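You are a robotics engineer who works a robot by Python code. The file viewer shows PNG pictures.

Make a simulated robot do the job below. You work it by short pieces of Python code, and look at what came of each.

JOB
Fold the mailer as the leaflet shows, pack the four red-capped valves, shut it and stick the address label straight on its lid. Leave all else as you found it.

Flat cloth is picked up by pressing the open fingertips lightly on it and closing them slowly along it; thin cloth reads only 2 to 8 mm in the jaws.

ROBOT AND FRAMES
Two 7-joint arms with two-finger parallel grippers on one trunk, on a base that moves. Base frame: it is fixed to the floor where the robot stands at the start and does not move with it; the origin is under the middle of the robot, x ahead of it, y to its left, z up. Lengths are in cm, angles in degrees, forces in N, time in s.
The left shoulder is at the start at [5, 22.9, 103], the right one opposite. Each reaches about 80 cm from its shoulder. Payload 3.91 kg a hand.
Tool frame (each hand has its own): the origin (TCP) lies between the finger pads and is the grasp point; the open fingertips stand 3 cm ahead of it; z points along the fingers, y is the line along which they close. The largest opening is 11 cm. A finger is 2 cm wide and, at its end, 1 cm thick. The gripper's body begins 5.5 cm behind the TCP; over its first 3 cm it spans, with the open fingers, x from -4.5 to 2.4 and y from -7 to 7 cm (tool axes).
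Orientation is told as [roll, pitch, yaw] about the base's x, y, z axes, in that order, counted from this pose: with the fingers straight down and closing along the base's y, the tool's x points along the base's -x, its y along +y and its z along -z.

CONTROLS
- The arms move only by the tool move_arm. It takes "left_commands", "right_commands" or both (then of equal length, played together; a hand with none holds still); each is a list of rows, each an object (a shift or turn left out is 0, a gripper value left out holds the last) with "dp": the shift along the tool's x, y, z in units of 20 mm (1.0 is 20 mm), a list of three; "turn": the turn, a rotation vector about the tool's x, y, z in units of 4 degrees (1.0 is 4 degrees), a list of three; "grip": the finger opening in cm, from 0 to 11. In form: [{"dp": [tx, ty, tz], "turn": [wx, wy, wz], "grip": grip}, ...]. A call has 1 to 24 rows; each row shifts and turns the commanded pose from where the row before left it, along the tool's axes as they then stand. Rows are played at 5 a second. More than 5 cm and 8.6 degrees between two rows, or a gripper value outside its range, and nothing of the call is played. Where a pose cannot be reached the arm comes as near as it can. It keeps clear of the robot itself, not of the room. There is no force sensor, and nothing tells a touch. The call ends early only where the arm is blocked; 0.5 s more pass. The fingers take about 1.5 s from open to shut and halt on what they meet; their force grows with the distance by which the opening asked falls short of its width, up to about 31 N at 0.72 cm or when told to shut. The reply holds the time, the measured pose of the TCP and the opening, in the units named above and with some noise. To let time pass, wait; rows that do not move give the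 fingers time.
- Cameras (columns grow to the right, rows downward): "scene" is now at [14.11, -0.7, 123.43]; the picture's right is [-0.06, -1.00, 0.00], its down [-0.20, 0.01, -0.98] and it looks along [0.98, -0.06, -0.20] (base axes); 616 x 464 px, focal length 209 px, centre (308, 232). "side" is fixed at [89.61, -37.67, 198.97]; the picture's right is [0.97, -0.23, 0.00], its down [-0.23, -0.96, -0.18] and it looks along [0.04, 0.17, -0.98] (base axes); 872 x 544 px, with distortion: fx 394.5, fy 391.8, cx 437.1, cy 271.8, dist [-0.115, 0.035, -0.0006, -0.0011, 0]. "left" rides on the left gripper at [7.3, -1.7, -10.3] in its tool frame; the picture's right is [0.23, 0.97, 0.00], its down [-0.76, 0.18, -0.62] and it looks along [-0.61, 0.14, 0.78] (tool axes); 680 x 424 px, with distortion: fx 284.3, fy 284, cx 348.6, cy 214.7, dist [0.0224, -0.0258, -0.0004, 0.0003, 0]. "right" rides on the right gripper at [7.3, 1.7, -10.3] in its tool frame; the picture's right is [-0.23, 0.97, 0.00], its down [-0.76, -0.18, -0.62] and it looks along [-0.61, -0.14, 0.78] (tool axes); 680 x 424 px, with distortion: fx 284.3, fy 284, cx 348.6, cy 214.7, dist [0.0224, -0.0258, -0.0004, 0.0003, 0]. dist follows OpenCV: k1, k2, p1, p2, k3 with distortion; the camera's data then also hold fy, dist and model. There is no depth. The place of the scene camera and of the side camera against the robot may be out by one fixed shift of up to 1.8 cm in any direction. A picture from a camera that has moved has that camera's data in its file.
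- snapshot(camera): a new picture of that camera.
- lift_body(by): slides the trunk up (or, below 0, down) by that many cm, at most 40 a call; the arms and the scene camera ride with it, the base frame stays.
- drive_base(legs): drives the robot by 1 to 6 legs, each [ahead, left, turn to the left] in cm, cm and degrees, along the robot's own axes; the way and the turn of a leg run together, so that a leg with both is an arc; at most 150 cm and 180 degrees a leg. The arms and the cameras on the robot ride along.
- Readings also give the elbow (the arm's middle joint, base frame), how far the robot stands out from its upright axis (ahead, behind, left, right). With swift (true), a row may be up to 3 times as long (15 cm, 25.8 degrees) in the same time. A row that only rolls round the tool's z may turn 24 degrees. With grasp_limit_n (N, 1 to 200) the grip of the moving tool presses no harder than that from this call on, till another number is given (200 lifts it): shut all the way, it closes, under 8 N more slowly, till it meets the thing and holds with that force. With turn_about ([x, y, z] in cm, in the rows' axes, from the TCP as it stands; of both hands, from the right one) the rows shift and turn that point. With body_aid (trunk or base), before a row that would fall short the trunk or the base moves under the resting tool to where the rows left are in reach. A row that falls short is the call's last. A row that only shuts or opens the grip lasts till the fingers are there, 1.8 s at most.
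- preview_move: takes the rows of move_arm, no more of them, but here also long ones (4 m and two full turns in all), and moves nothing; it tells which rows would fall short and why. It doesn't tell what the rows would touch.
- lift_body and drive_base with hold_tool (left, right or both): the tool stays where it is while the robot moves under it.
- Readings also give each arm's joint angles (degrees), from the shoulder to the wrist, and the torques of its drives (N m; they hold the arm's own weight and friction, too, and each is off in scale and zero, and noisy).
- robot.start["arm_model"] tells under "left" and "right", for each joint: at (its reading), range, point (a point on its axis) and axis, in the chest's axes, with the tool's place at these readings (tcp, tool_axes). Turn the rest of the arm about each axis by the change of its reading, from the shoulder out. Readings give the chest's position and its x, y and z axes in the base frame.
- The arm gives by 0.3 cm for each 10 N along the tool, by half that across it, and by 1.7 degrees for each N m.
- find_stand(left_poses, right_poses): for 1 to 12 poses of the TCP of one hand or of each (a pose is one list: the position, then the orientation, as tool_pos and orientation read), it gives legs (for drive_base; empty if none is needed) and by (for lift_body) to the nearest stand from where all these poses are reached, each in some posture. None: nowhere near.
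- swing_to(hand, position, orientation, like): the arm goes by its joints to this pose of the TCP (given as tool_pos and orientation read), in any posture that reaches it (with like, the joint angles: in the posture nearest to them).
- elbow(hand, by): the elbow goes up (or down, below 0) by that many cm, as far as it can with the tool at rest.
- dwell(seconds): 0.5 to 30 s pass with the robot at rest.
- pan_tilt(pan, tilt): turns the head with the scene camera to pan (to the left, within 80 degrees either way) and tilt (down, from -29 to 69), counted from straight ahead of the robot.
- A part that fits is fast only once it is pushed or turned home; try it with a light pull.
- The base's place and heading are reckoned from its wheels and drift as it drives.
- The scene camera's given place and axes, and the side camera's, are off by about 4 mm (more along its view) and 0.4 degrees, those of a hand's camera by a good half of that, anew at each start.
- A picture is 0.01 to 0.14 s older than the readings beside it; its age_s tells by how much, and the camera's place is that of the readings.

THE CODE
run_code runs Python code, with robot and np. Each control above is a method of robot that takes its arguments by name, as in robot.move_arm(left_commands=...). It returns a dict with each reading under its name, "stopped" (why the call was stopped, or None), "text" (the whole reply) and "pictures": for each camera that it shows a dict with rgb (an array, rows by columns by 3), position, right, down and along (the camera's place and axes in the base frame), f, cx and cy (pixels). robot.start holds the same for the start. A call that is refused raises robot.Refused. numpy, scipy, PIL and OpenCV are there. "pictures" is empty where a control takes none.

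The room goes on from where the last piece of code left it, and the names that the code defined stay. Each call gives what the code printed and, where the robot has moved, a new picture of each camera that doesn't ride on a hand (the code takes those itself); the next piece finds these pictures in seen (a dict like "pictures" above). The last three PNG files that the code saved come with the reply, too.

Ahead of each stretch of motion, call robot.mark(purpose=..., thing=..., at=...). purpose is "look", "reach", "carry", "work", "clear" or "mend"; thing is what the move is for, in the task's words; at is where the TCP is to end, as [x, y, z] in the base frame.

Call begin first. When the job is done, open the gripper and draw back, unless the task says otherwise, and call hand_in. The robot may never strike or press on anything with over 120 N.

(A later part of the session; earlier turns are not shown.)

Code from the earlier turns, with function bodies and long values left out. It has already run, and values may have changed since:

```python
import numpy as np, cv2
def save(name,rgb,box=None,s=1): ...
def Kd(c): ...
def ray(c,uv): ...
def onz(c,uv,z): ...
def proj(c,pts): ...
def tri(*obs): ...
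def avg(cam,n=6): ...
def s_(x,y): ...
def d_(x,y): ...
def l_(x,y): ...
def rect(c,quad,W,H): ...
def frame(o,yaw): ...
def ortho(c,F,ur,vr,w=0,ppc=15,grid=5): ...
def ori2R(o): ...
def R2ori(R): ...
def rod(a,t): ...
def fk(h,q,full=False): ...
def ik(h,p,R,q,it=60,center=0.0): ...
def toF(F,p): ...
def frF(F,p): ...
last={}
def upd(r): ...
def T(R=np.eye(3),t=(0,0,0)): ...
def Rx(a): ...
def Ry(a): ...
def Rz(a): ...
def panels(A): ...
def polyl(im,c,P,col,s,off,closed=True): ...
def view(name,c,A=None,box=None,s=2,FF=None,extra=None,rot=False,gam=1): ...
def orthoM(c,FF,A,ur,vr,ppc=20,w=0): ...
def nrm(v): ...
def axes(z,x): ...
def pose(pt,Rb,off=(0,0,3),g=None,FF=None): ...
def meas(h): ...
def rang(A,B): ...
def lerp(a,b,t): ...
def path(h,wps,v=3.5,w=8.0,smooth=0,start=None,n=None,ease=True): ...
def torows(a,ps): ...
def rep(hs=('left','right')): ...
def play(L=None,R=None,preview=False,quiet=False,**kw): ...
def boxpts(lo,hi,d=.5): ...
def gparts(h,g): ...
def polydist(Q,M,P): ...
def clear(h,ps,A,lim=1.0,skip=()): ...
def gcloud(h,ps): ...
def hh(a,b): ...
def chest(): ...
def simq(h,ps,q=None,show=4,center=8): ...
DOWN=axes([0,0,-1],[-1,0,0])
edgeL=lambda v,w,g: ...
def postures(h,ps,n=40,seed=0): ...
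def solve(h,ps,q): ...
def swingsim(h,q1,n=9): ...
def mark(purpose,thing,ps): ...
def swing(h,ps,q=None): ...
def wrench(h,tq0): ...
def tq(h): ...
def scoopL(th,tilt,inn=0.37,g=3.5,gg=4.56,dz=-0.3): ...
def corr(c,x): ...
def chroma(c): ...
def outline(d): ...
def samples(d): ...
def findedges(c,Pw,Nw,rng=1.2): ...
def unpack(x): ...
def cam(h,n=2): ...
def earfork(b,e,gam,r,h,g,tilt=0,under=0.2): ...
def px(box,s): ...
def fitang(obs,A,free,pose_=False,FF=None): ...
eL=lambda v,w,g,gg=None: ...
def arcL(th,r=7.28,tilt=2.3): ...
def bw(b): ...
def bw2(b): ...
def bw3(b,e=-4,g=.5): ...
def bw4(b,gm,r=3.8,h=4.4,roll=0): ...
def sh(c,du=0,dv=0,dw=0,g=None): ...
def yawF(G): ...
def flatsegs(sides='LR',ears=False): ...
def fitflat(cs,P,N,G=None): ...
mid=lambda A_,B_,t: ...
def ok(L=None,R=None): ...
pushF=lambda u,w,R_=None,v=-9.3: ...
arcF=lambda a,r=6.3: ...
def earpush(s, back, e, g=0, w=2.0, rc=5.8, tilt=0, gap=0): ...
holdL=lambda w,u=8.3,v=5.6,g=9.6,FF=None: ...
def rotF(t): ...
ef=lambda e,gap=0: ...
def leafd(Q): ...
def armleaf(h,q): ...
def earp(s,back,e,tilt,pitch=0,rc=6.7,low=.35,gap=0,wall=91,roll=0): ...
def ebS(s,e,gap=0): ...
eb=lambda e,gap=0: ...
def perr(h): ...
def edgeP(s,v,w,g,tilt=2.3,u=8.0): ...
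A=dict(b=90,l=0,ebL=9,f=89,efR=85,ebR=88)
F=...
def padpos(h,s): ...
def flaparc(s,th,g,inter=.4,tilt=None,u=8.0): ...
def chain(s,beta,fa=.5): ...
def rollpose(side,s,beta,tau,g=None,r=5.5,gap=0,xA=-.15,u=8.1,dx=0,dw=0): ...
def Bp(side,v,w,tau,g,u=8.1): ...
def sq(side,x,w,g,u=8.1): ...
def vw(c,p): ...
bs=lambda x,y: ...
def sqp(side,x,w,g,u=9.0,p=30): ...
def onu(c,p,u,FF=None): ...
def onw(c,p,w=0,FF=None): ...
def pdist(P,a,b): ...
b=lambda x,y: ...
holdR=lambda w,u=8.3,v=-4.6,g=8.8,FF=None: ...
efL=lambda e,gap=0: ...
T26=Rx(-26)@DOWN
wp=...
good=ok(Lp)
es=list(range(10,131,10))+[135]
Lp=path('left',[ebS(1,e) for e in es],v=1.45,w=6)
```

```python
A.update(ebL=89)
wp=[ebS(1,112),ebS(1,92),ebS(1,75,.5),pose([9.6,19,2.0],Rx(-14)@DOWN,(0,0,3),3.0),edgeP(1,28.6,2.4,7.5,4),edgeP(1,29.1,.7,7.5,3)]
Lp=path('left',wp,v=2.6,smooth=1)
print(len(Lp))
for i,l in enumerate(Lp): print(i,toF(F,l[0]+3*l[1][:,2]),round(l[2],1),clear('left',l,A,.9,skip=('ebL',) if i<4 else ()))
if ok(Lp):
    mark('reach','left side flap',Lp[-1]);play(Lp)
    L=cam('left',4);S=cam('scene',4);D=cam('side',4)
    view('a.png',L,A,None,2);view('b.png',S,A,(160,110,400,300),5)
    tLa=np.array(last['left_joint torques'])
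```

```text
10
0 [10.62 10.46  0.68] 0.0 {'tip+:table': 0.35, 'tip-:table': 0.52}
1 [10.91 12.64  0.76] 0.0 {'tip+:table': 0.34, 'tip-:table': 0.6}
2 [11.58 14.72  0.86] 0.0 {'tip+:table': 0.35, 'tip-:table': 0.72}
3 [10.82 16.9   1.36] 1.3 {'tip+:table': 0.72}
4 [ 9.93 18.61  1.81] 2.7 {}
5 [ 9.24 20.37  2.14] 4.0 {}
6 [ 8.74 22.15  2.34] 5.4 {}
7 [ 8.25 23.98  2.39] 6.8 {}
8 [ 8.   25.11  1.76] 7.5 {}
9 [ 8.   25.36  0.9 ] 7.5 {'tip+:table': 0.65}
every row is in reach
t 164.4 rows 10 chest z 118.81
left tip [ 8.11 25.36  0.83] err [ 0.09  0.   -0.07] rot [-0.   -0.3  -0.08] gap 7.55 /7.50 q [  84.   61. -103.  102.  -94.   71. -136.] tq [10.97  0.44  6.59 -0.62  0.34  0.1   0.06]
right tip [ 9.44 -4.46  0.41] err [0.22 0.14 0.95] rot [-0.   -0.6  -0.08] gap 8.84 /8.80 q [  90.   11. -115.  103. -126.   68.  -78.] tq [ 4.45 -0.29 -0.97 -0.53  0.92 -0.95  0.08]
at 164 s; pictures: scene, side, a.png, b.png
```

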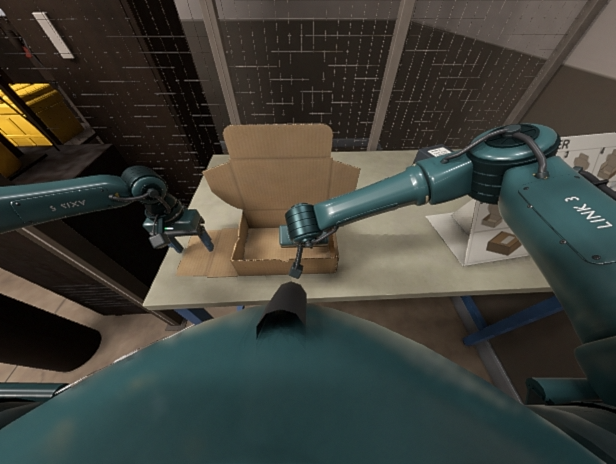

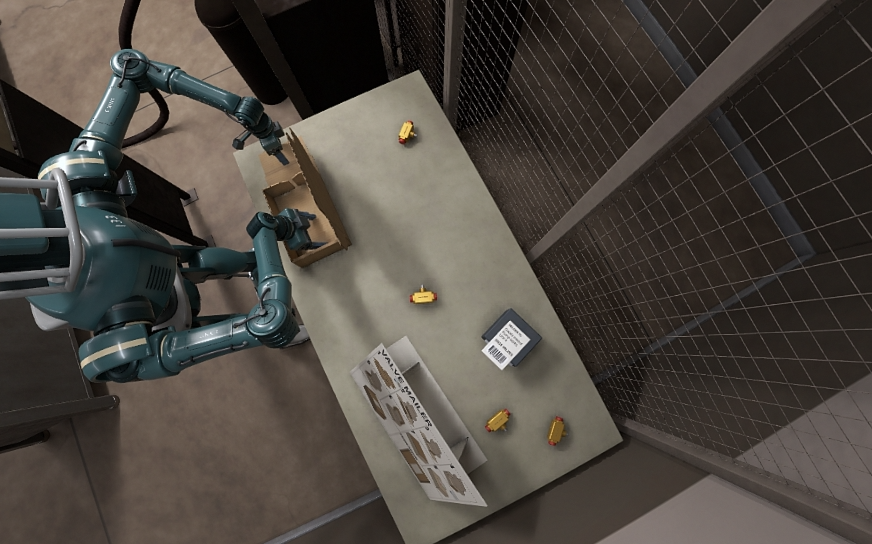

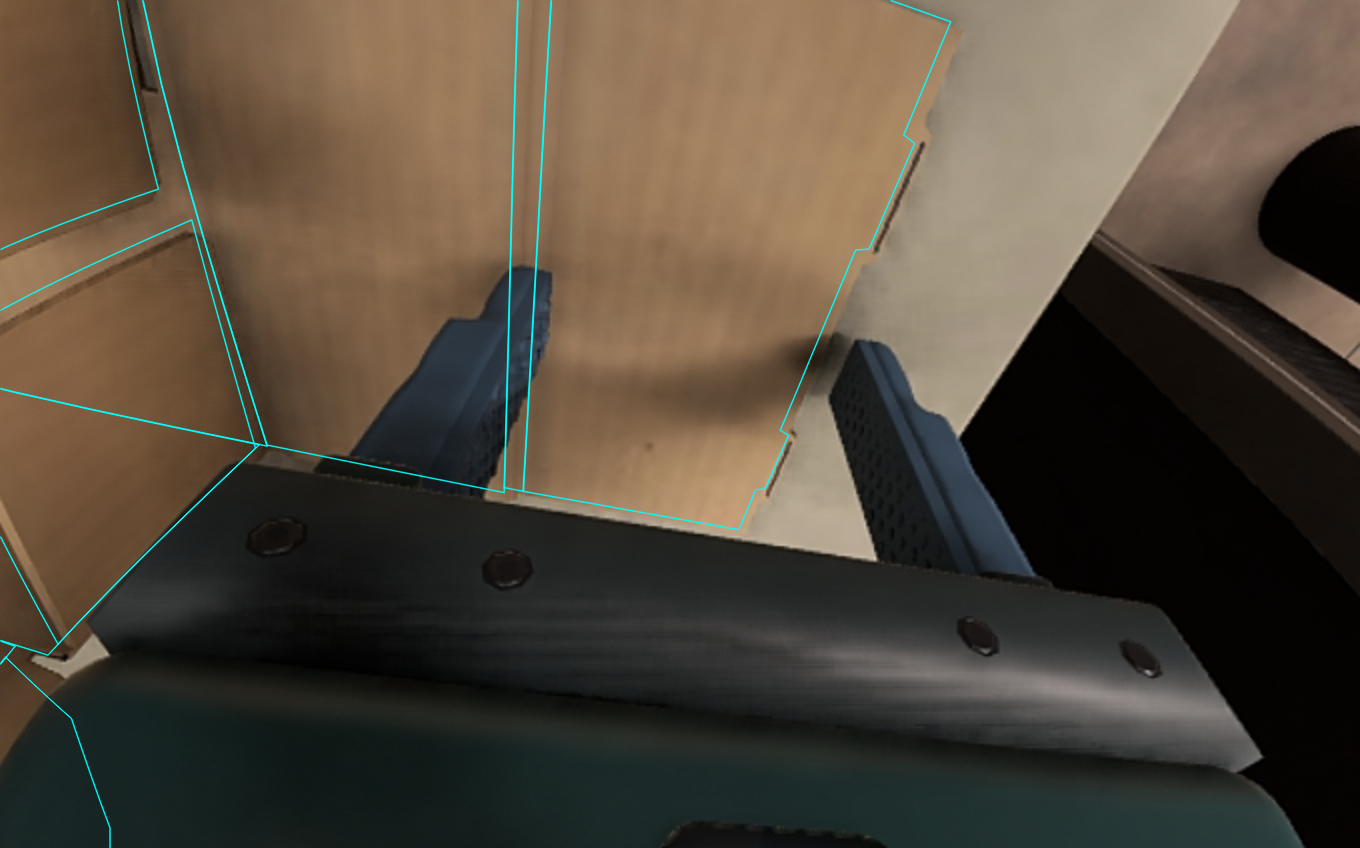

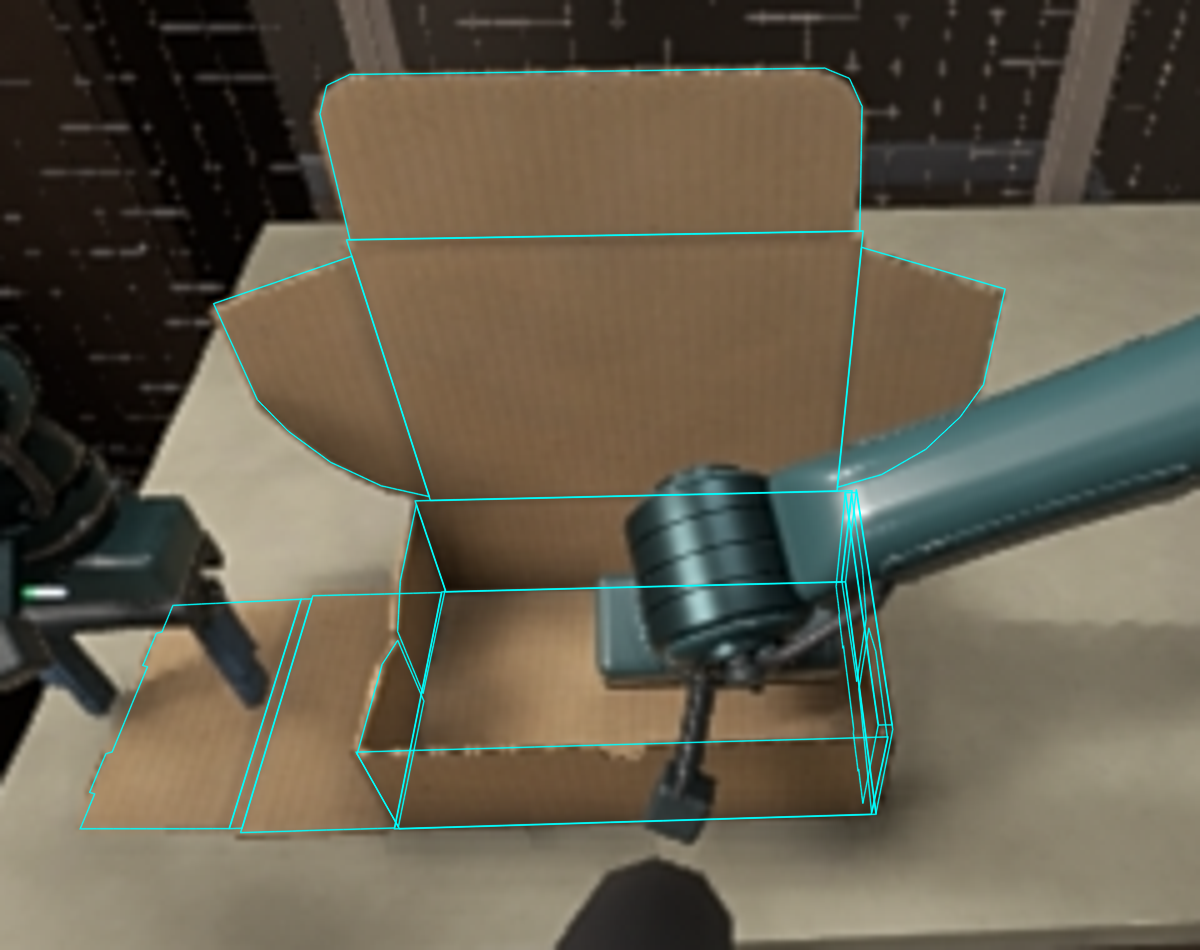

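```python
print([onw(L,p,0) for p in [(481,16),(430,128),(396,208),(374,266)]])
Lp=[edgeP(1,29.3,.15,7.5,3),edgeP(1,29.3,-.3,7.5,3),edgeP(1,28.9,-.3,6.9,3),edgeP(1,28.5,-.3,6.3,3),edgeP(1,28.2,-.28,6.0,3)]
mark('work','left side flap: lift its edge',Lp[-1]);play(Lp);print(padpos('left',1),padpos('left',-1),wrench('left',tLa))
L=cam('left',3);view('a.png',L,A,(200,50,560,300),3.5);
```

```text
[array([ 0.66, 28.93,  0.  ]), array([ 5.33, 28.8 ,  0.  ]), array([10.41, 28.81,  0.  ]), array([15.73, 29.  ,  0.  ])]
t 165.8 rows 5 chest z 118.87
left tip [ 8.12 25.66 -0.14] err [ 0.09  0.42 -0.01] rot [ 0.7  -0.6   0.12] gap 6.09 /6.00 q [  83.   61. -103.  102.  -96.   70. -136.] tq [ 9.18 -5.08  7.1   3.37  2.08 -1.24  0.22]
right tip [ 9.44 -4.46  0.41] err [0.22 0.14 0.95] rot [-0.   -0.6  -0.08] gap 8.84 /8.80 q [  90.   12. -115.  103. -126.   68.  -78.] tq [ 4.52 -0.69 -0.46 -0.29  0.86 -1.28  0.05]
[ 8.12 28.7  -0.26] [ 8.13 22.62 -0.01] [ -1.65 -11.04  -2.76]
at 166 s; pictures: scene, side, a.png
```

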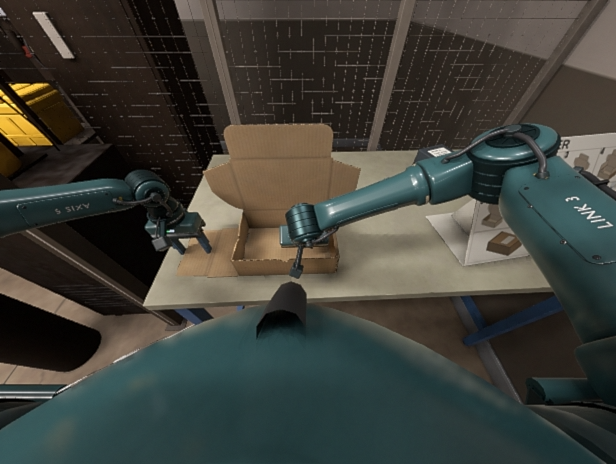

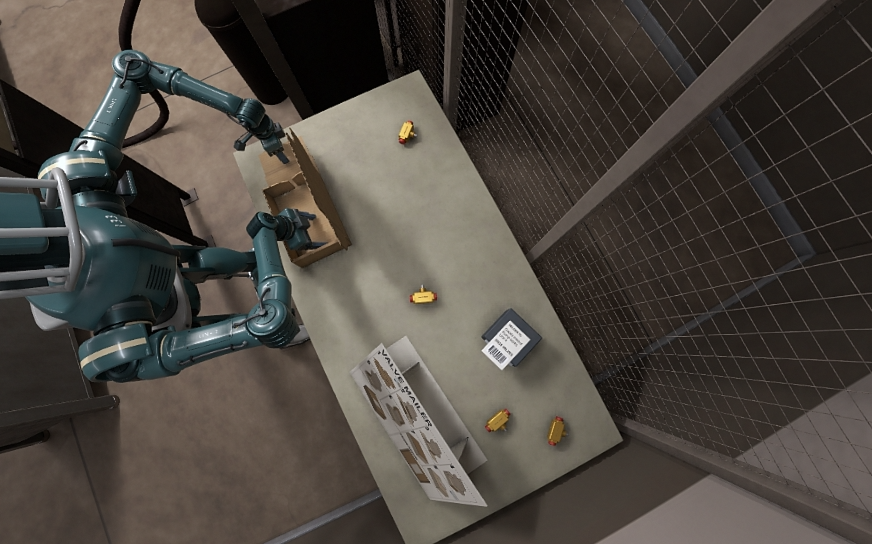

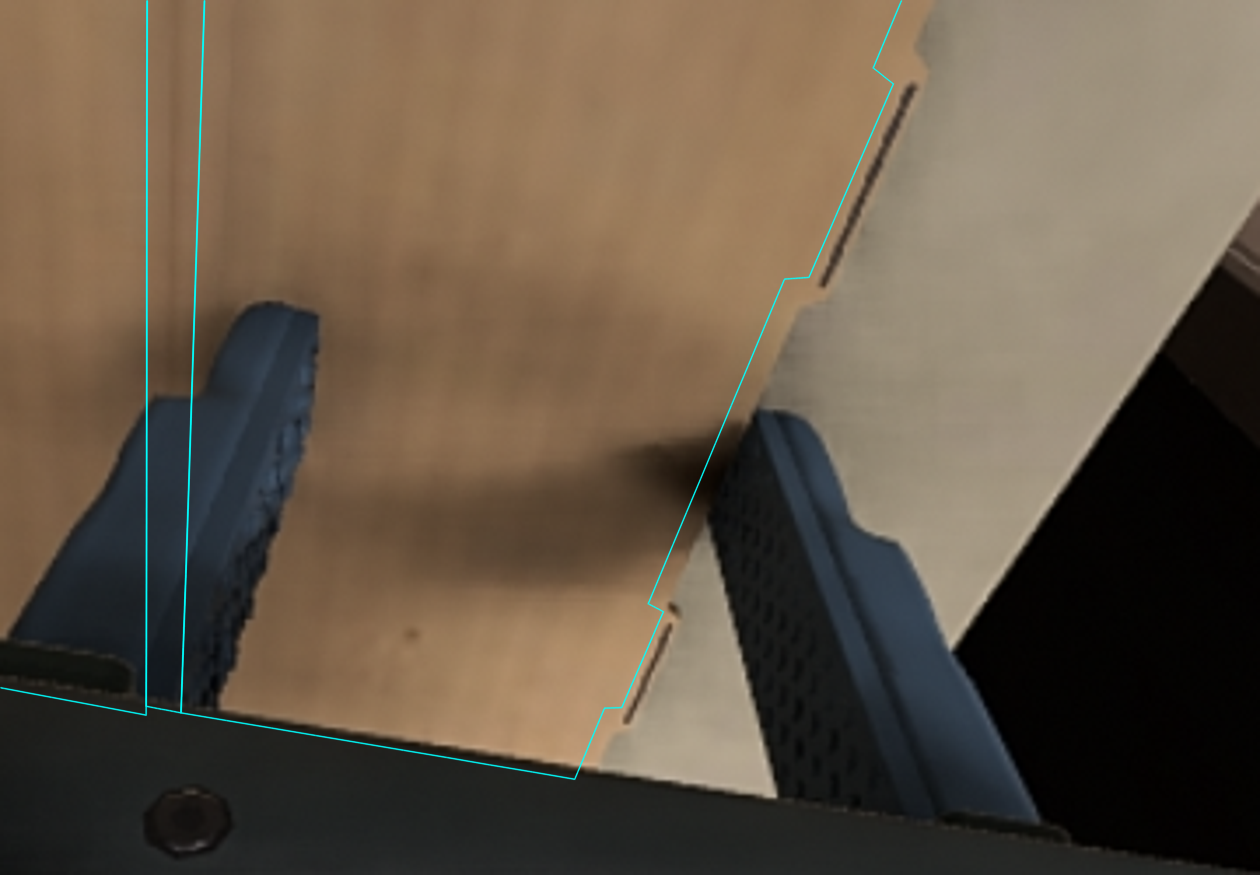

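```python
Lp=[flaparc(1,t,6.0,i-.08) for t,i in[(.5,.5),(1.5,.55),(3,.6),(5,.65),(8,.7),(11,.7),(15,.7),(20,.7)]]
mark('work','left side flap: fold up',flaparc(1,78,6,.5));play(Lp);print(padpos('left',1),padpos('left',-1),wrench('left',tLa))
L=cam('left',3);S=cam('scene',3);A2={**A,'aL':10,'iL':10}
view('a.png',L,A2,None,2);view('b.png',S,A2,(160,180,300,300),7);
```

```text
t 167.8 rows 8 chest z 118.87
left tip [ 8.03 25.21  2.12] err [ 0.03  0.55 -0.1 ] rot [1.1  0.   0.52] gap 6.19 /6.00 q [  86.   59. -103.  104.  -97.   77. -131.] tq [10.89 -6.27  7.9   3.2   1.89 -1.98  0.06]
right tip [ 9.44 -4.5   0.41] err [0.22 0.1  0.95] rot [ 0.   -0.6   0.22] gap 8.84 /8.80 q [  90.   12. -115.  103. -126.   68.  -78.] tq [ 4.5  -1.35 -0.26 -0.09  0.88 -1.29  0.12]
[ 8.01 28.3   2.24] [ 8.06 22.11  2.01] [  0.6  -12.58  -2.04]
at 168 s; pictures: scene, side, a.png, b.png
```

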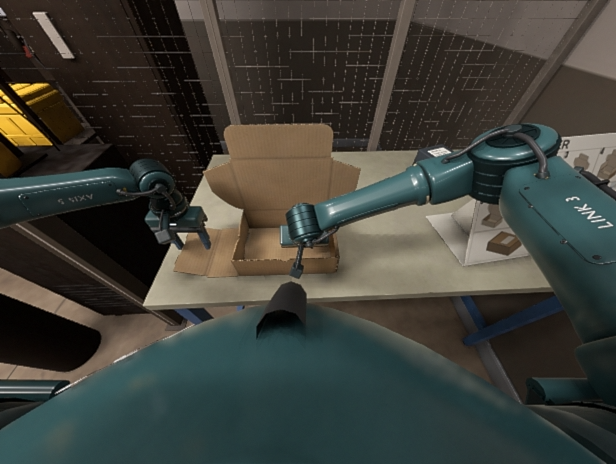

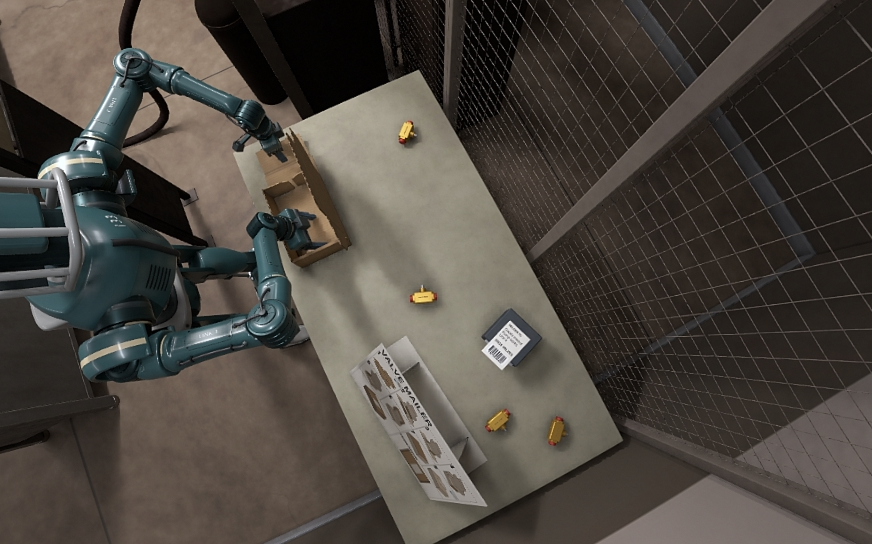

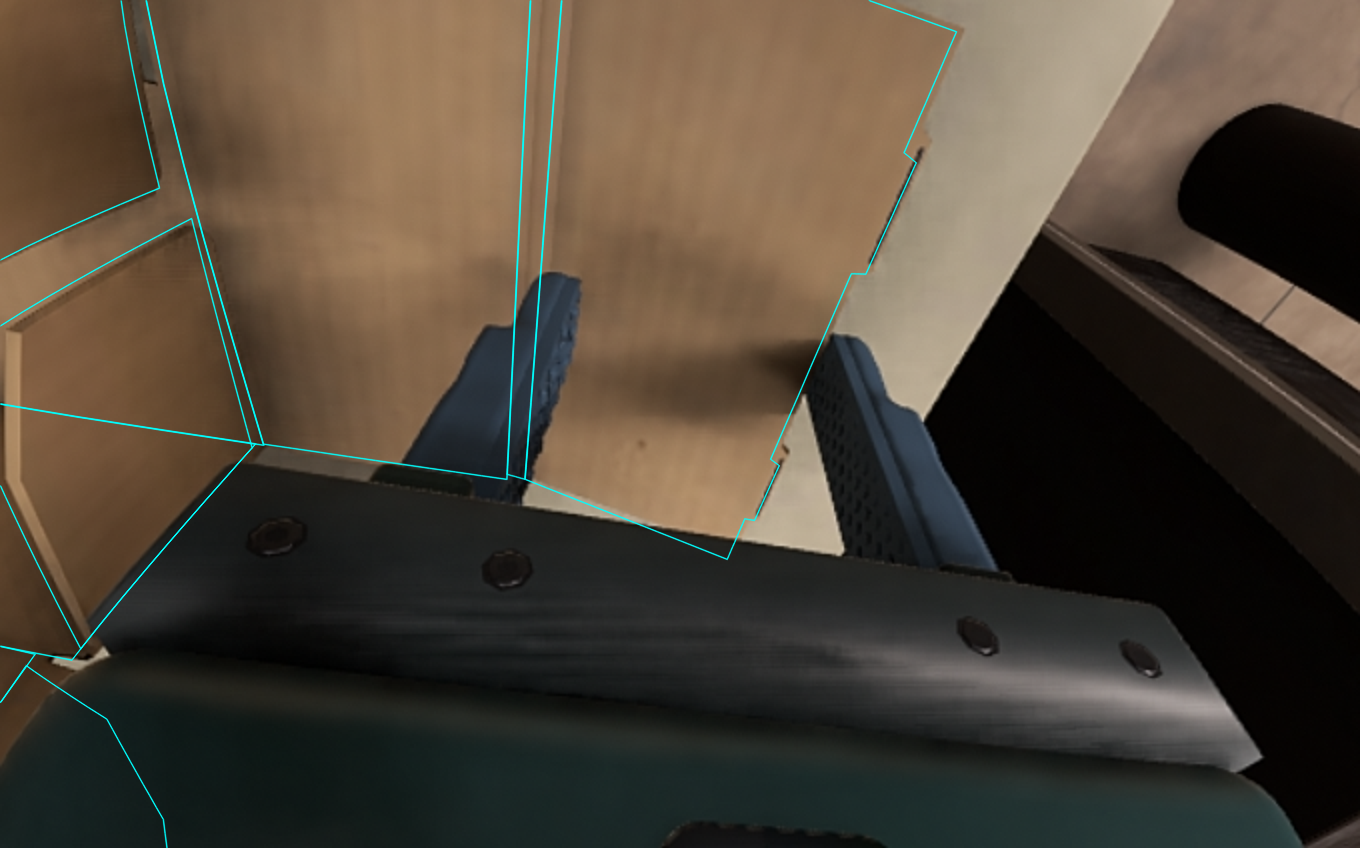

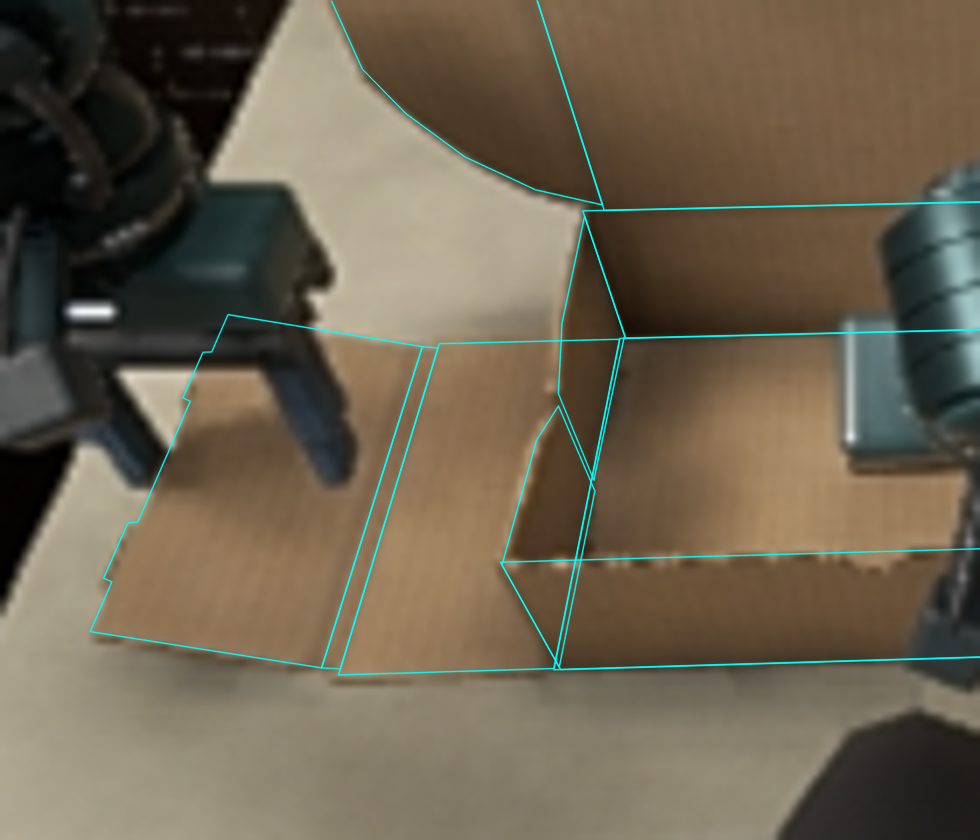

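```python
ths=[24,29,35,41,48,55,62,68,73,77]
Lp=[flaparc(1,t,6.0,np.interp(t,[24,78],[.64,.5])) for t in ths]
mark('work','left side flap: fold up',Lp[-1])
if ok(Lp):
    play(Lp);print(padpos('left',1),padpos('left',-1),wrench('left',tLa))
    L=cam('left',3);S=cam('scene',3);A2={**A,'aL':38,'iL':38}
    view('a.png',L,A2,None,2);view('b.png',S,A2,(160,180,300,300),7);
```

```text
every row is in reach
t 170.2 rows 10 chest z 118.87
left tip [ 8.05 19.61  6.76] err [ 0.04 -0.04  0.18] rot [ 0.8  -0.1  -0.08] gap 6.06 /6.00 q [  92.   46. -102.  105.  -98.   91. -118.] tq [ 8.97 -2.85  5.42 -0.38  0.84 -0.85  0.  ]
right tip [ 9.44 -4.51  0.42] err [0.22 0.09 0.95] rot [ 0.   -0.7   0.12] gap 8.84 /8.80 q [  90.   12. -115.  103. -126.   68.  -78.] tq [ 4.45 -0.46 -0.6   0.01  0.98 -1.13  0.11]
[ 8.05 22.56  7.45] [ 8.04 16.66  6.07] [ 0.18 -3.83 -6.22]
at 170 s; pictures: scene, side, a.png, b.png
```

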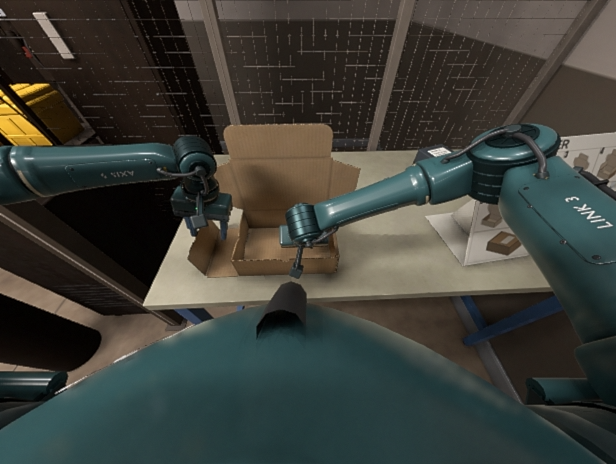

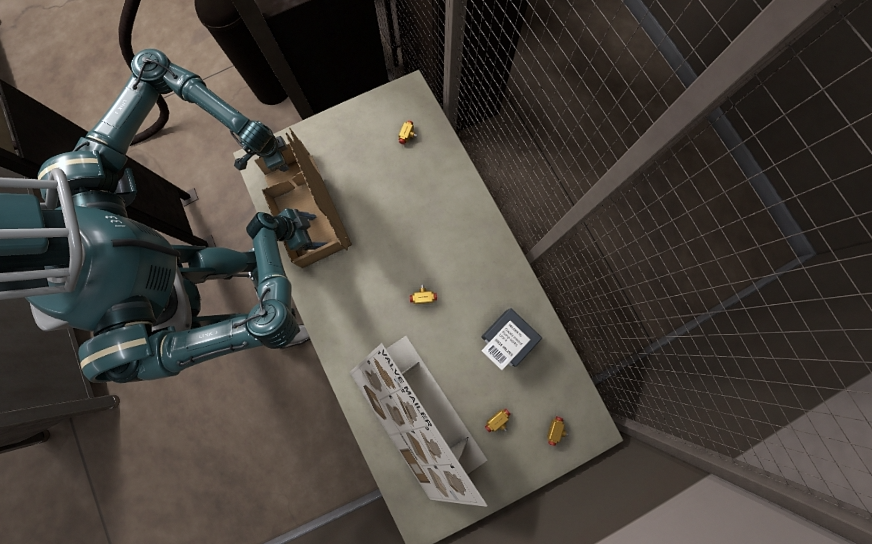

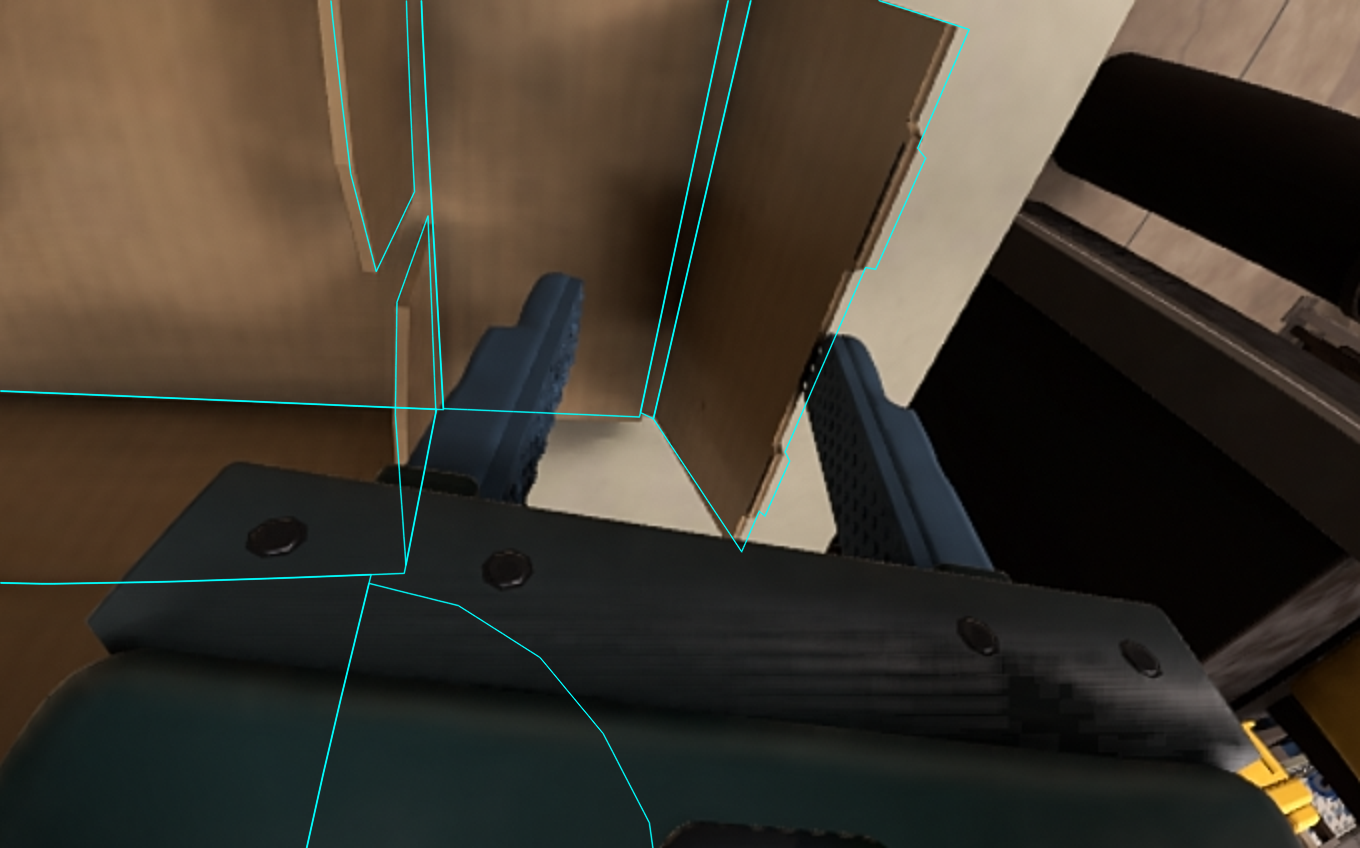

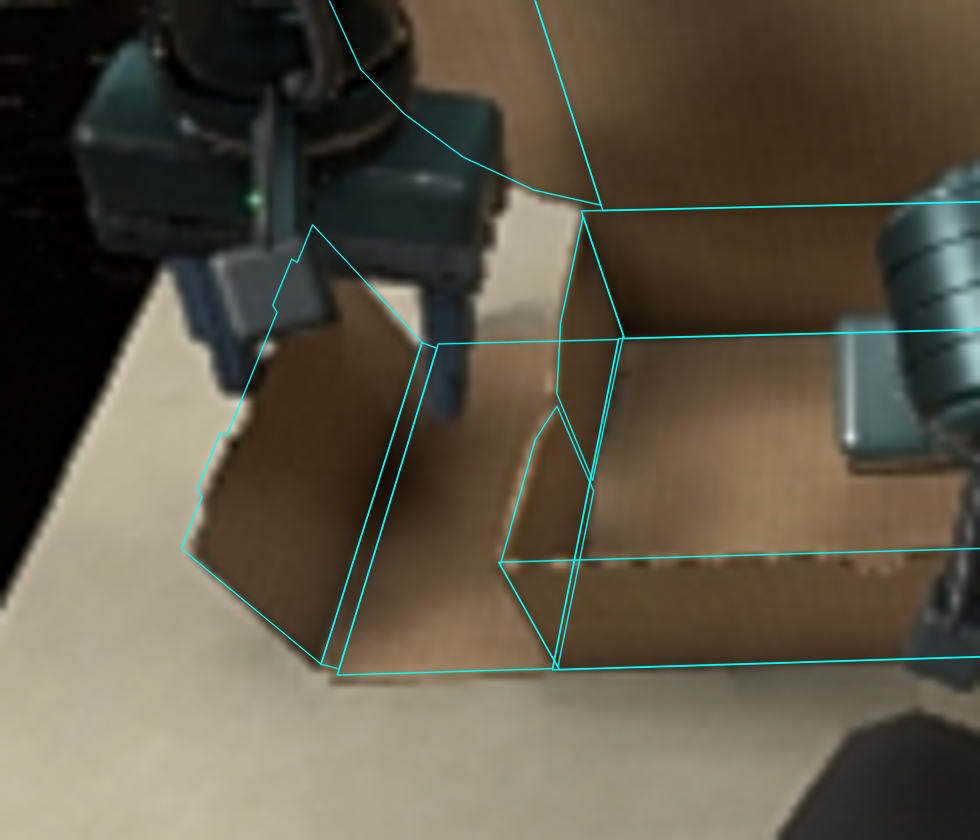

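```python
A2={**A,'aL':20,'iL':21}
wp=[flaparc(1,67,5.6,.4,tilt=-8),flaparc(1,56,4.4,.2,tilt=-3),Bp(1,26,6.5,3,1.4),Bp(1,29.2,6.1,8,0),Bp(1,30.2,3.4,13,0),rollpose(1,0,40,17,0,gap=.6)]
Lp=path('left',wp,v=2.0,w=7,smooth=1)
for i,l in enumerate(Lp): print(i,toF(F,l[0]+3*l[1][:,2]),round(l[2],1),clear('left',l,A2,.9))
if ok(Lp):
    mark('reach','left side flap: get behind it',Lp[-1]);play(Lp)
    L=cam('left',3);S=cam('scene',3)
    view('a.png',L,A2,None,2);view('b.png',S,A2,(160,180,300,300),7);tLa=np.array(last['left_joint torques'])
```

```text
0 [ 8.   20.48  6.5 ] 5.8 {}
1 [ 8.   22.07  6.3 ] 4.9 {}
2 [ 8.02 23.71  6.24] 3.8 {}
3 [ 8.06 25.32  6.35] 2.5 {}
4 [ 8.09 26.97  6.37] 1.3 {}
5 [ 8.1  28.61  6.16] 0.3 {}
6 [ 8.1  29.65  4.89] 0.0 {}
7 [ 8.1  29.6   3.22] 0.0 {}
8 [ 8.1  28.35  2.71] 0.0 {}
9 [ 8.1  27.72  2.47] 0.0 {'tip-:iL': 0.8, 'fing-:iL': 0.7}
every row is in reach
t 172.4 rows 10 chest z 118.99
left tip [ 8.1  27.62  2.27] err [-0.01 -0.11 -0.19] rot [ 0.3  -0.3   0.02] gap 0.0 /0.00 q [  82.   69.  -99.   98.  -80.   66. -154.] tq [ 9.88  0.73  6.79 -0.24  0.45  0.01  0.1 ]
right tip [ 9.45 -4.5   0.41] err [0.23 0.09 0.95] rot [ 0.   -0.6   0.12] gap 8.84 /8.80 q [  90.   11. -115.  102. -126.   68.  -78.] tq [ 4.7  -1.41 -0.5  -0.48  0.95 -1.09  0.14]
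at 172 s; pictures: scene, side, a.png, b.png
```

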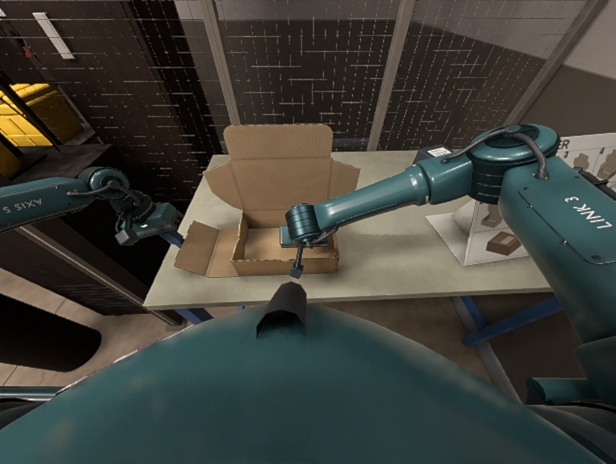

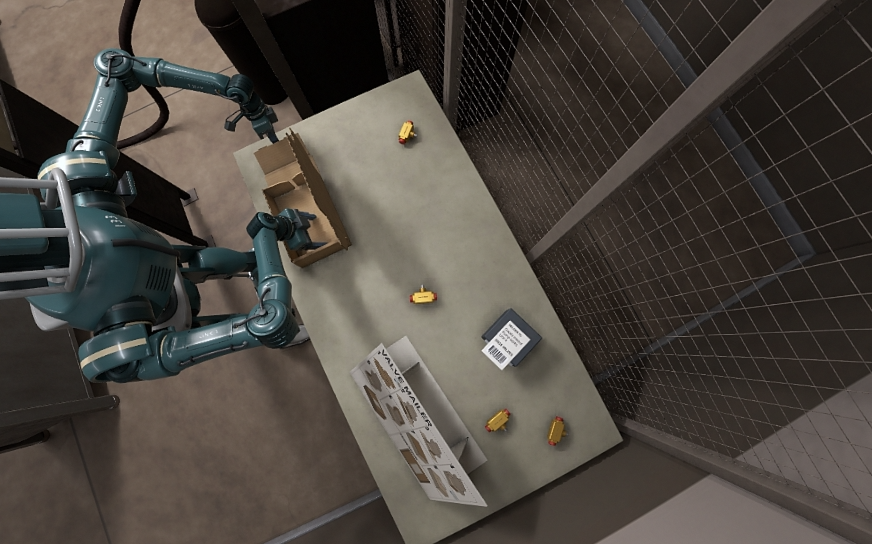

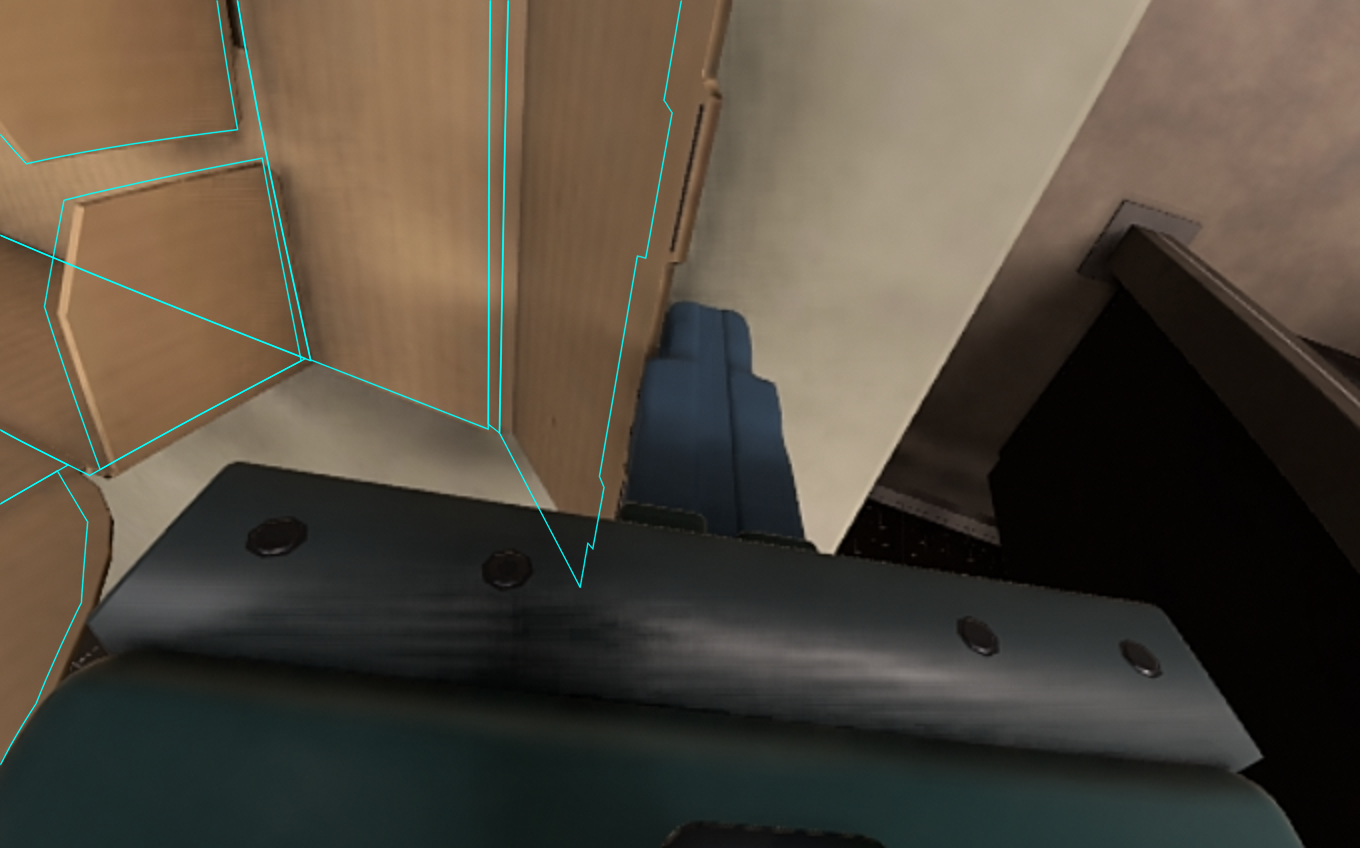

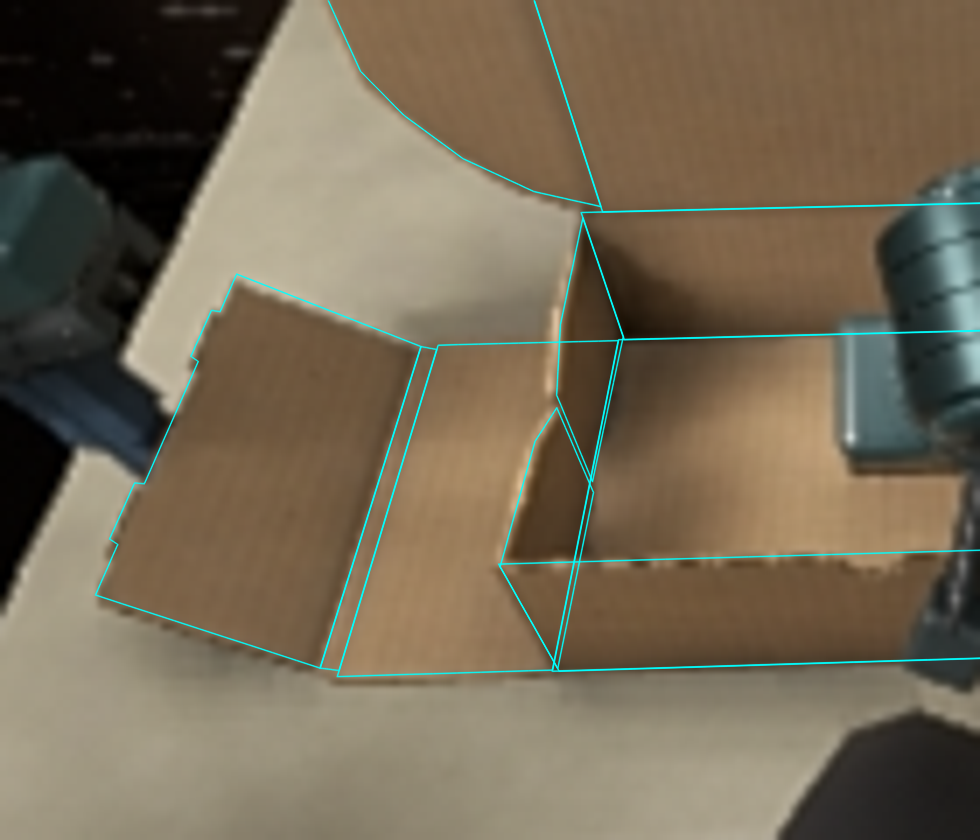

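```python
KA=[(0,41,17,0),(5,44,17,0),(12,49,18,0),(23,56,19,.8),(34,60,21,2.2),(45,63,24,3.6),(57,66,27,5)]
Lp=path('left',[rollpose(1,s,b_,t,g,r=5.4) for s,b_,t,g in KA],v=1.7,w=5)
print(len(Lp));mark('work','left side wall: raise',Lp[-1])
if ok(Lp):
    play(Lp);print(padpos('left',1),padpos('left',-1),wrench('left',tLa))
    L=cam('left',3);S=cam('scene',3);A2={**A,'sL':57,'aL':30,'iL':36}
    view('a.png',L,A2,None,2);view('b.png',S,A2,(160,160,300,300),7);
```

```text
10
every row is in reach
t 174.8 rows 10 chest z 118.88
left tip [ 8.07 16.76 10.01] err [-0.05 -0.22 -0.12] rot [ 0.   -0.3   0.32] gap 5.01 /5.00 q [  87.   64.  -94.  105.  -72.   66. -141.] tq [ 9.94 -1.24  6.3  -0.6   0.75 -0.12 -0.04]
right tip [ 9.45 -4.5   0.41] err [0.23 0.09 0.95] rot [ 0.   -0.6   0.12] gap 8.84 /8.80 q [  90.   12. -115.  103. -126.   68.  -78.] tq [ 4.31 -0.77 -0.35 -0.41  0.79 -1.34  0.12]
[ 8.07 18.99  8.87] [ 8.08 14.53 11.15] [ 0.13 -2.12 -1.34]
at 175 s; pictures: scene, side, a.png, b.png
```

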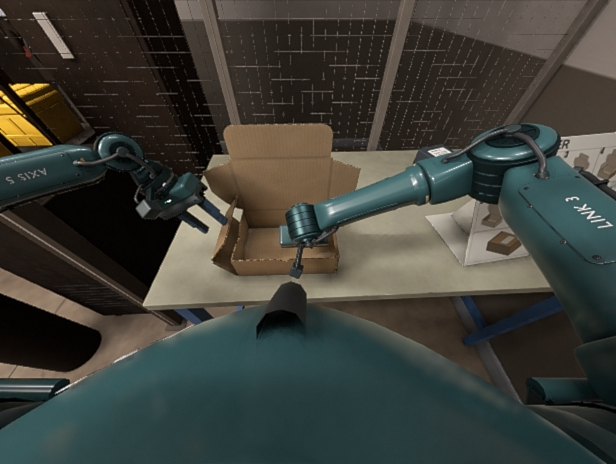

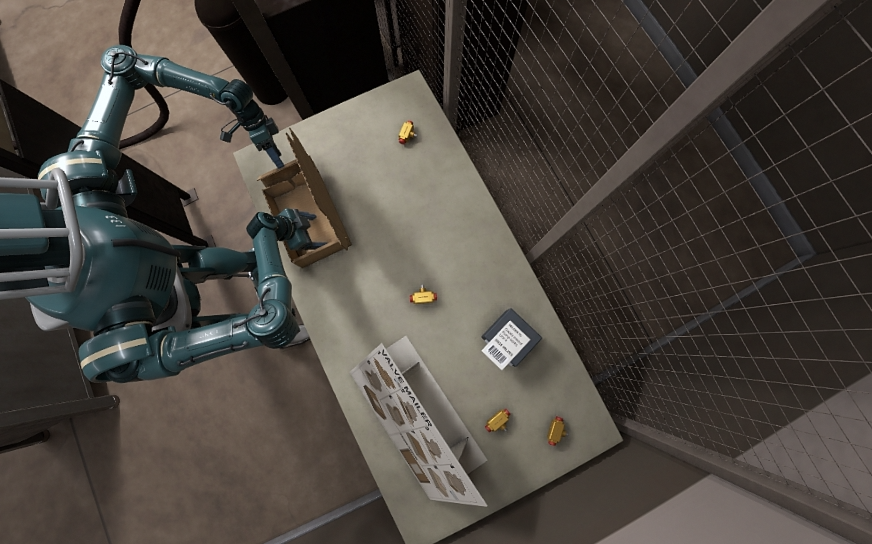

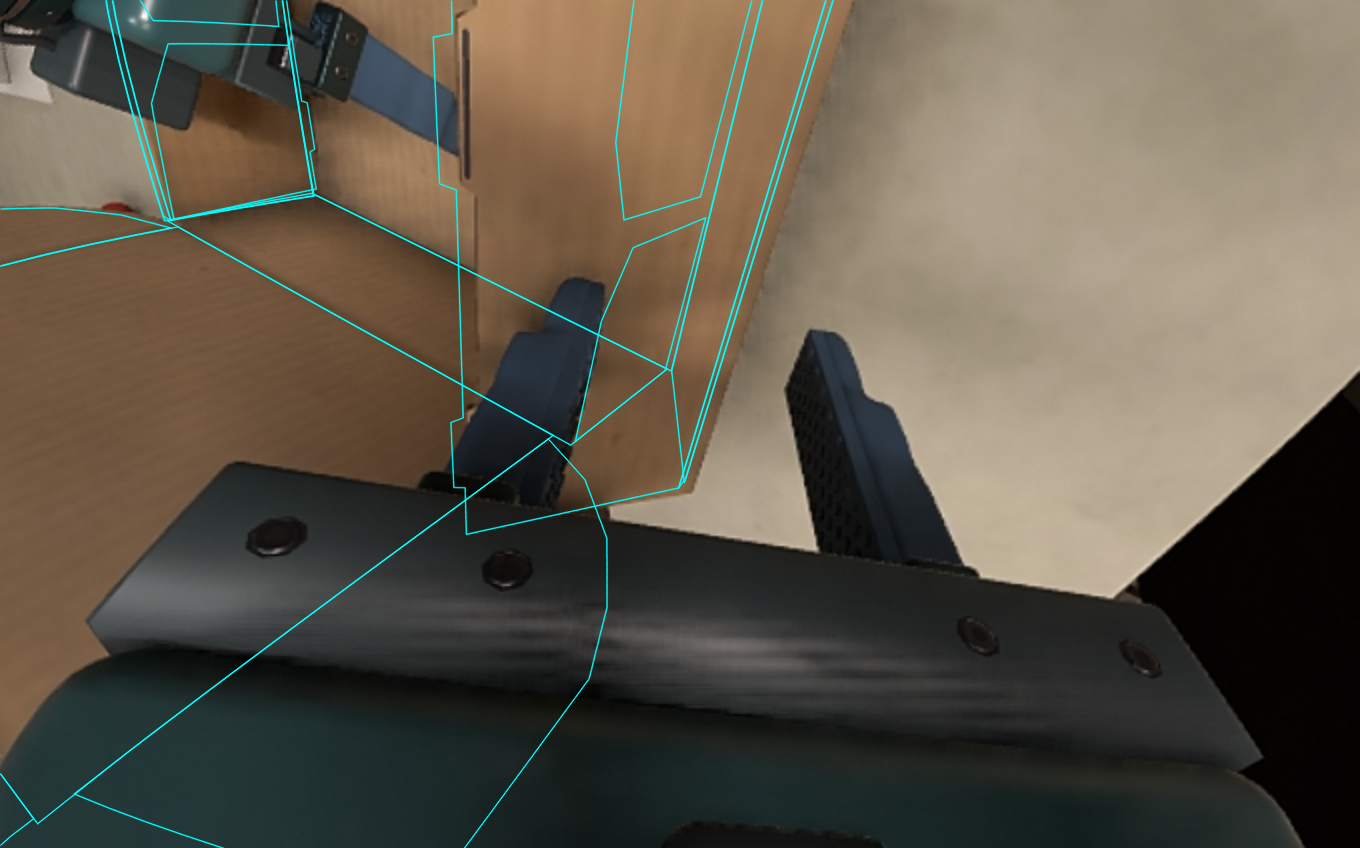

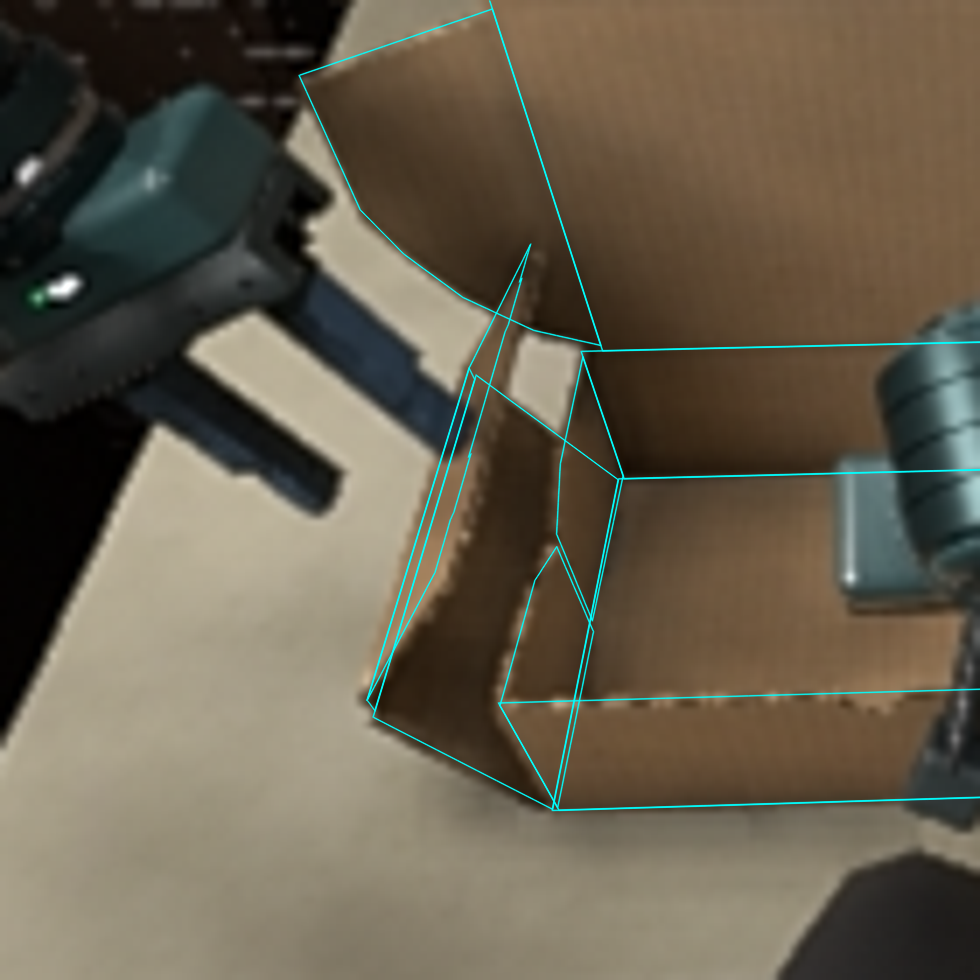

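```python
KB=[(60,76,31,7.0,5.2),(70,80,35,8.4,5),(80,82,35,7.3,5),(90,85,30,None,5.2),(90,95,25,None,5.3)]
wp=[rollpose(1,s,b_,t,g,r=r,xA=-.2,dx=-.05) for s,b_,t,g,r in KB]
print([round(w[2],2) for w in wp])
Lp=path('left',wp,v=1.3,w=4)
print(len(Lp));mark('work','left side wall: raise and roll the flap over',Lp[-1])
if ok(Lp):
    play(Lp);print(padpos('left',1),padpos('left',-1),wrench('left',tLa))
    L=cam('left',3);S=cam('scene',3);A2={**A,'sL':90,'aL':42,'iL':53}
    view('a.png',L,A2,None,2);view('b.png',S,A2,(180,160,320,300),7);
```

```text
[7.0, 8.4, 7.3, 6.71, 6.58]
10
every row is in reach
t 177.2 rows 10 chest z 119.54
left tip [8.1  9.73 6.49] err [-0.02 -0.    0.06] rot [ 0.2  -0.2   0.22] gap 6.65 /6.58 q [  84.   53.  -96.  105.  -81.   60. -129.] tq [10.07 -1.79  5.6   0.04  0.61 -0.37  0.07]
right tip [ 9.45 -4.5   0.41] err [0.23 0.09 0.95] rot [ 0.   -0.6   0.12] gap 8.84 /8.80 q [  89.   11. -116.  102. -127.   68.  -78.] tq [ 4.48 -1.14 -0.46 -0.13  0.95 -1.3   0.11]
[ 8.09 12.74  5.09] [8.1  6.71 7.88] [ 0.64 -3.89 -3.8 ]
at 177 s; pictures: scene, side, a.png, b.png
```

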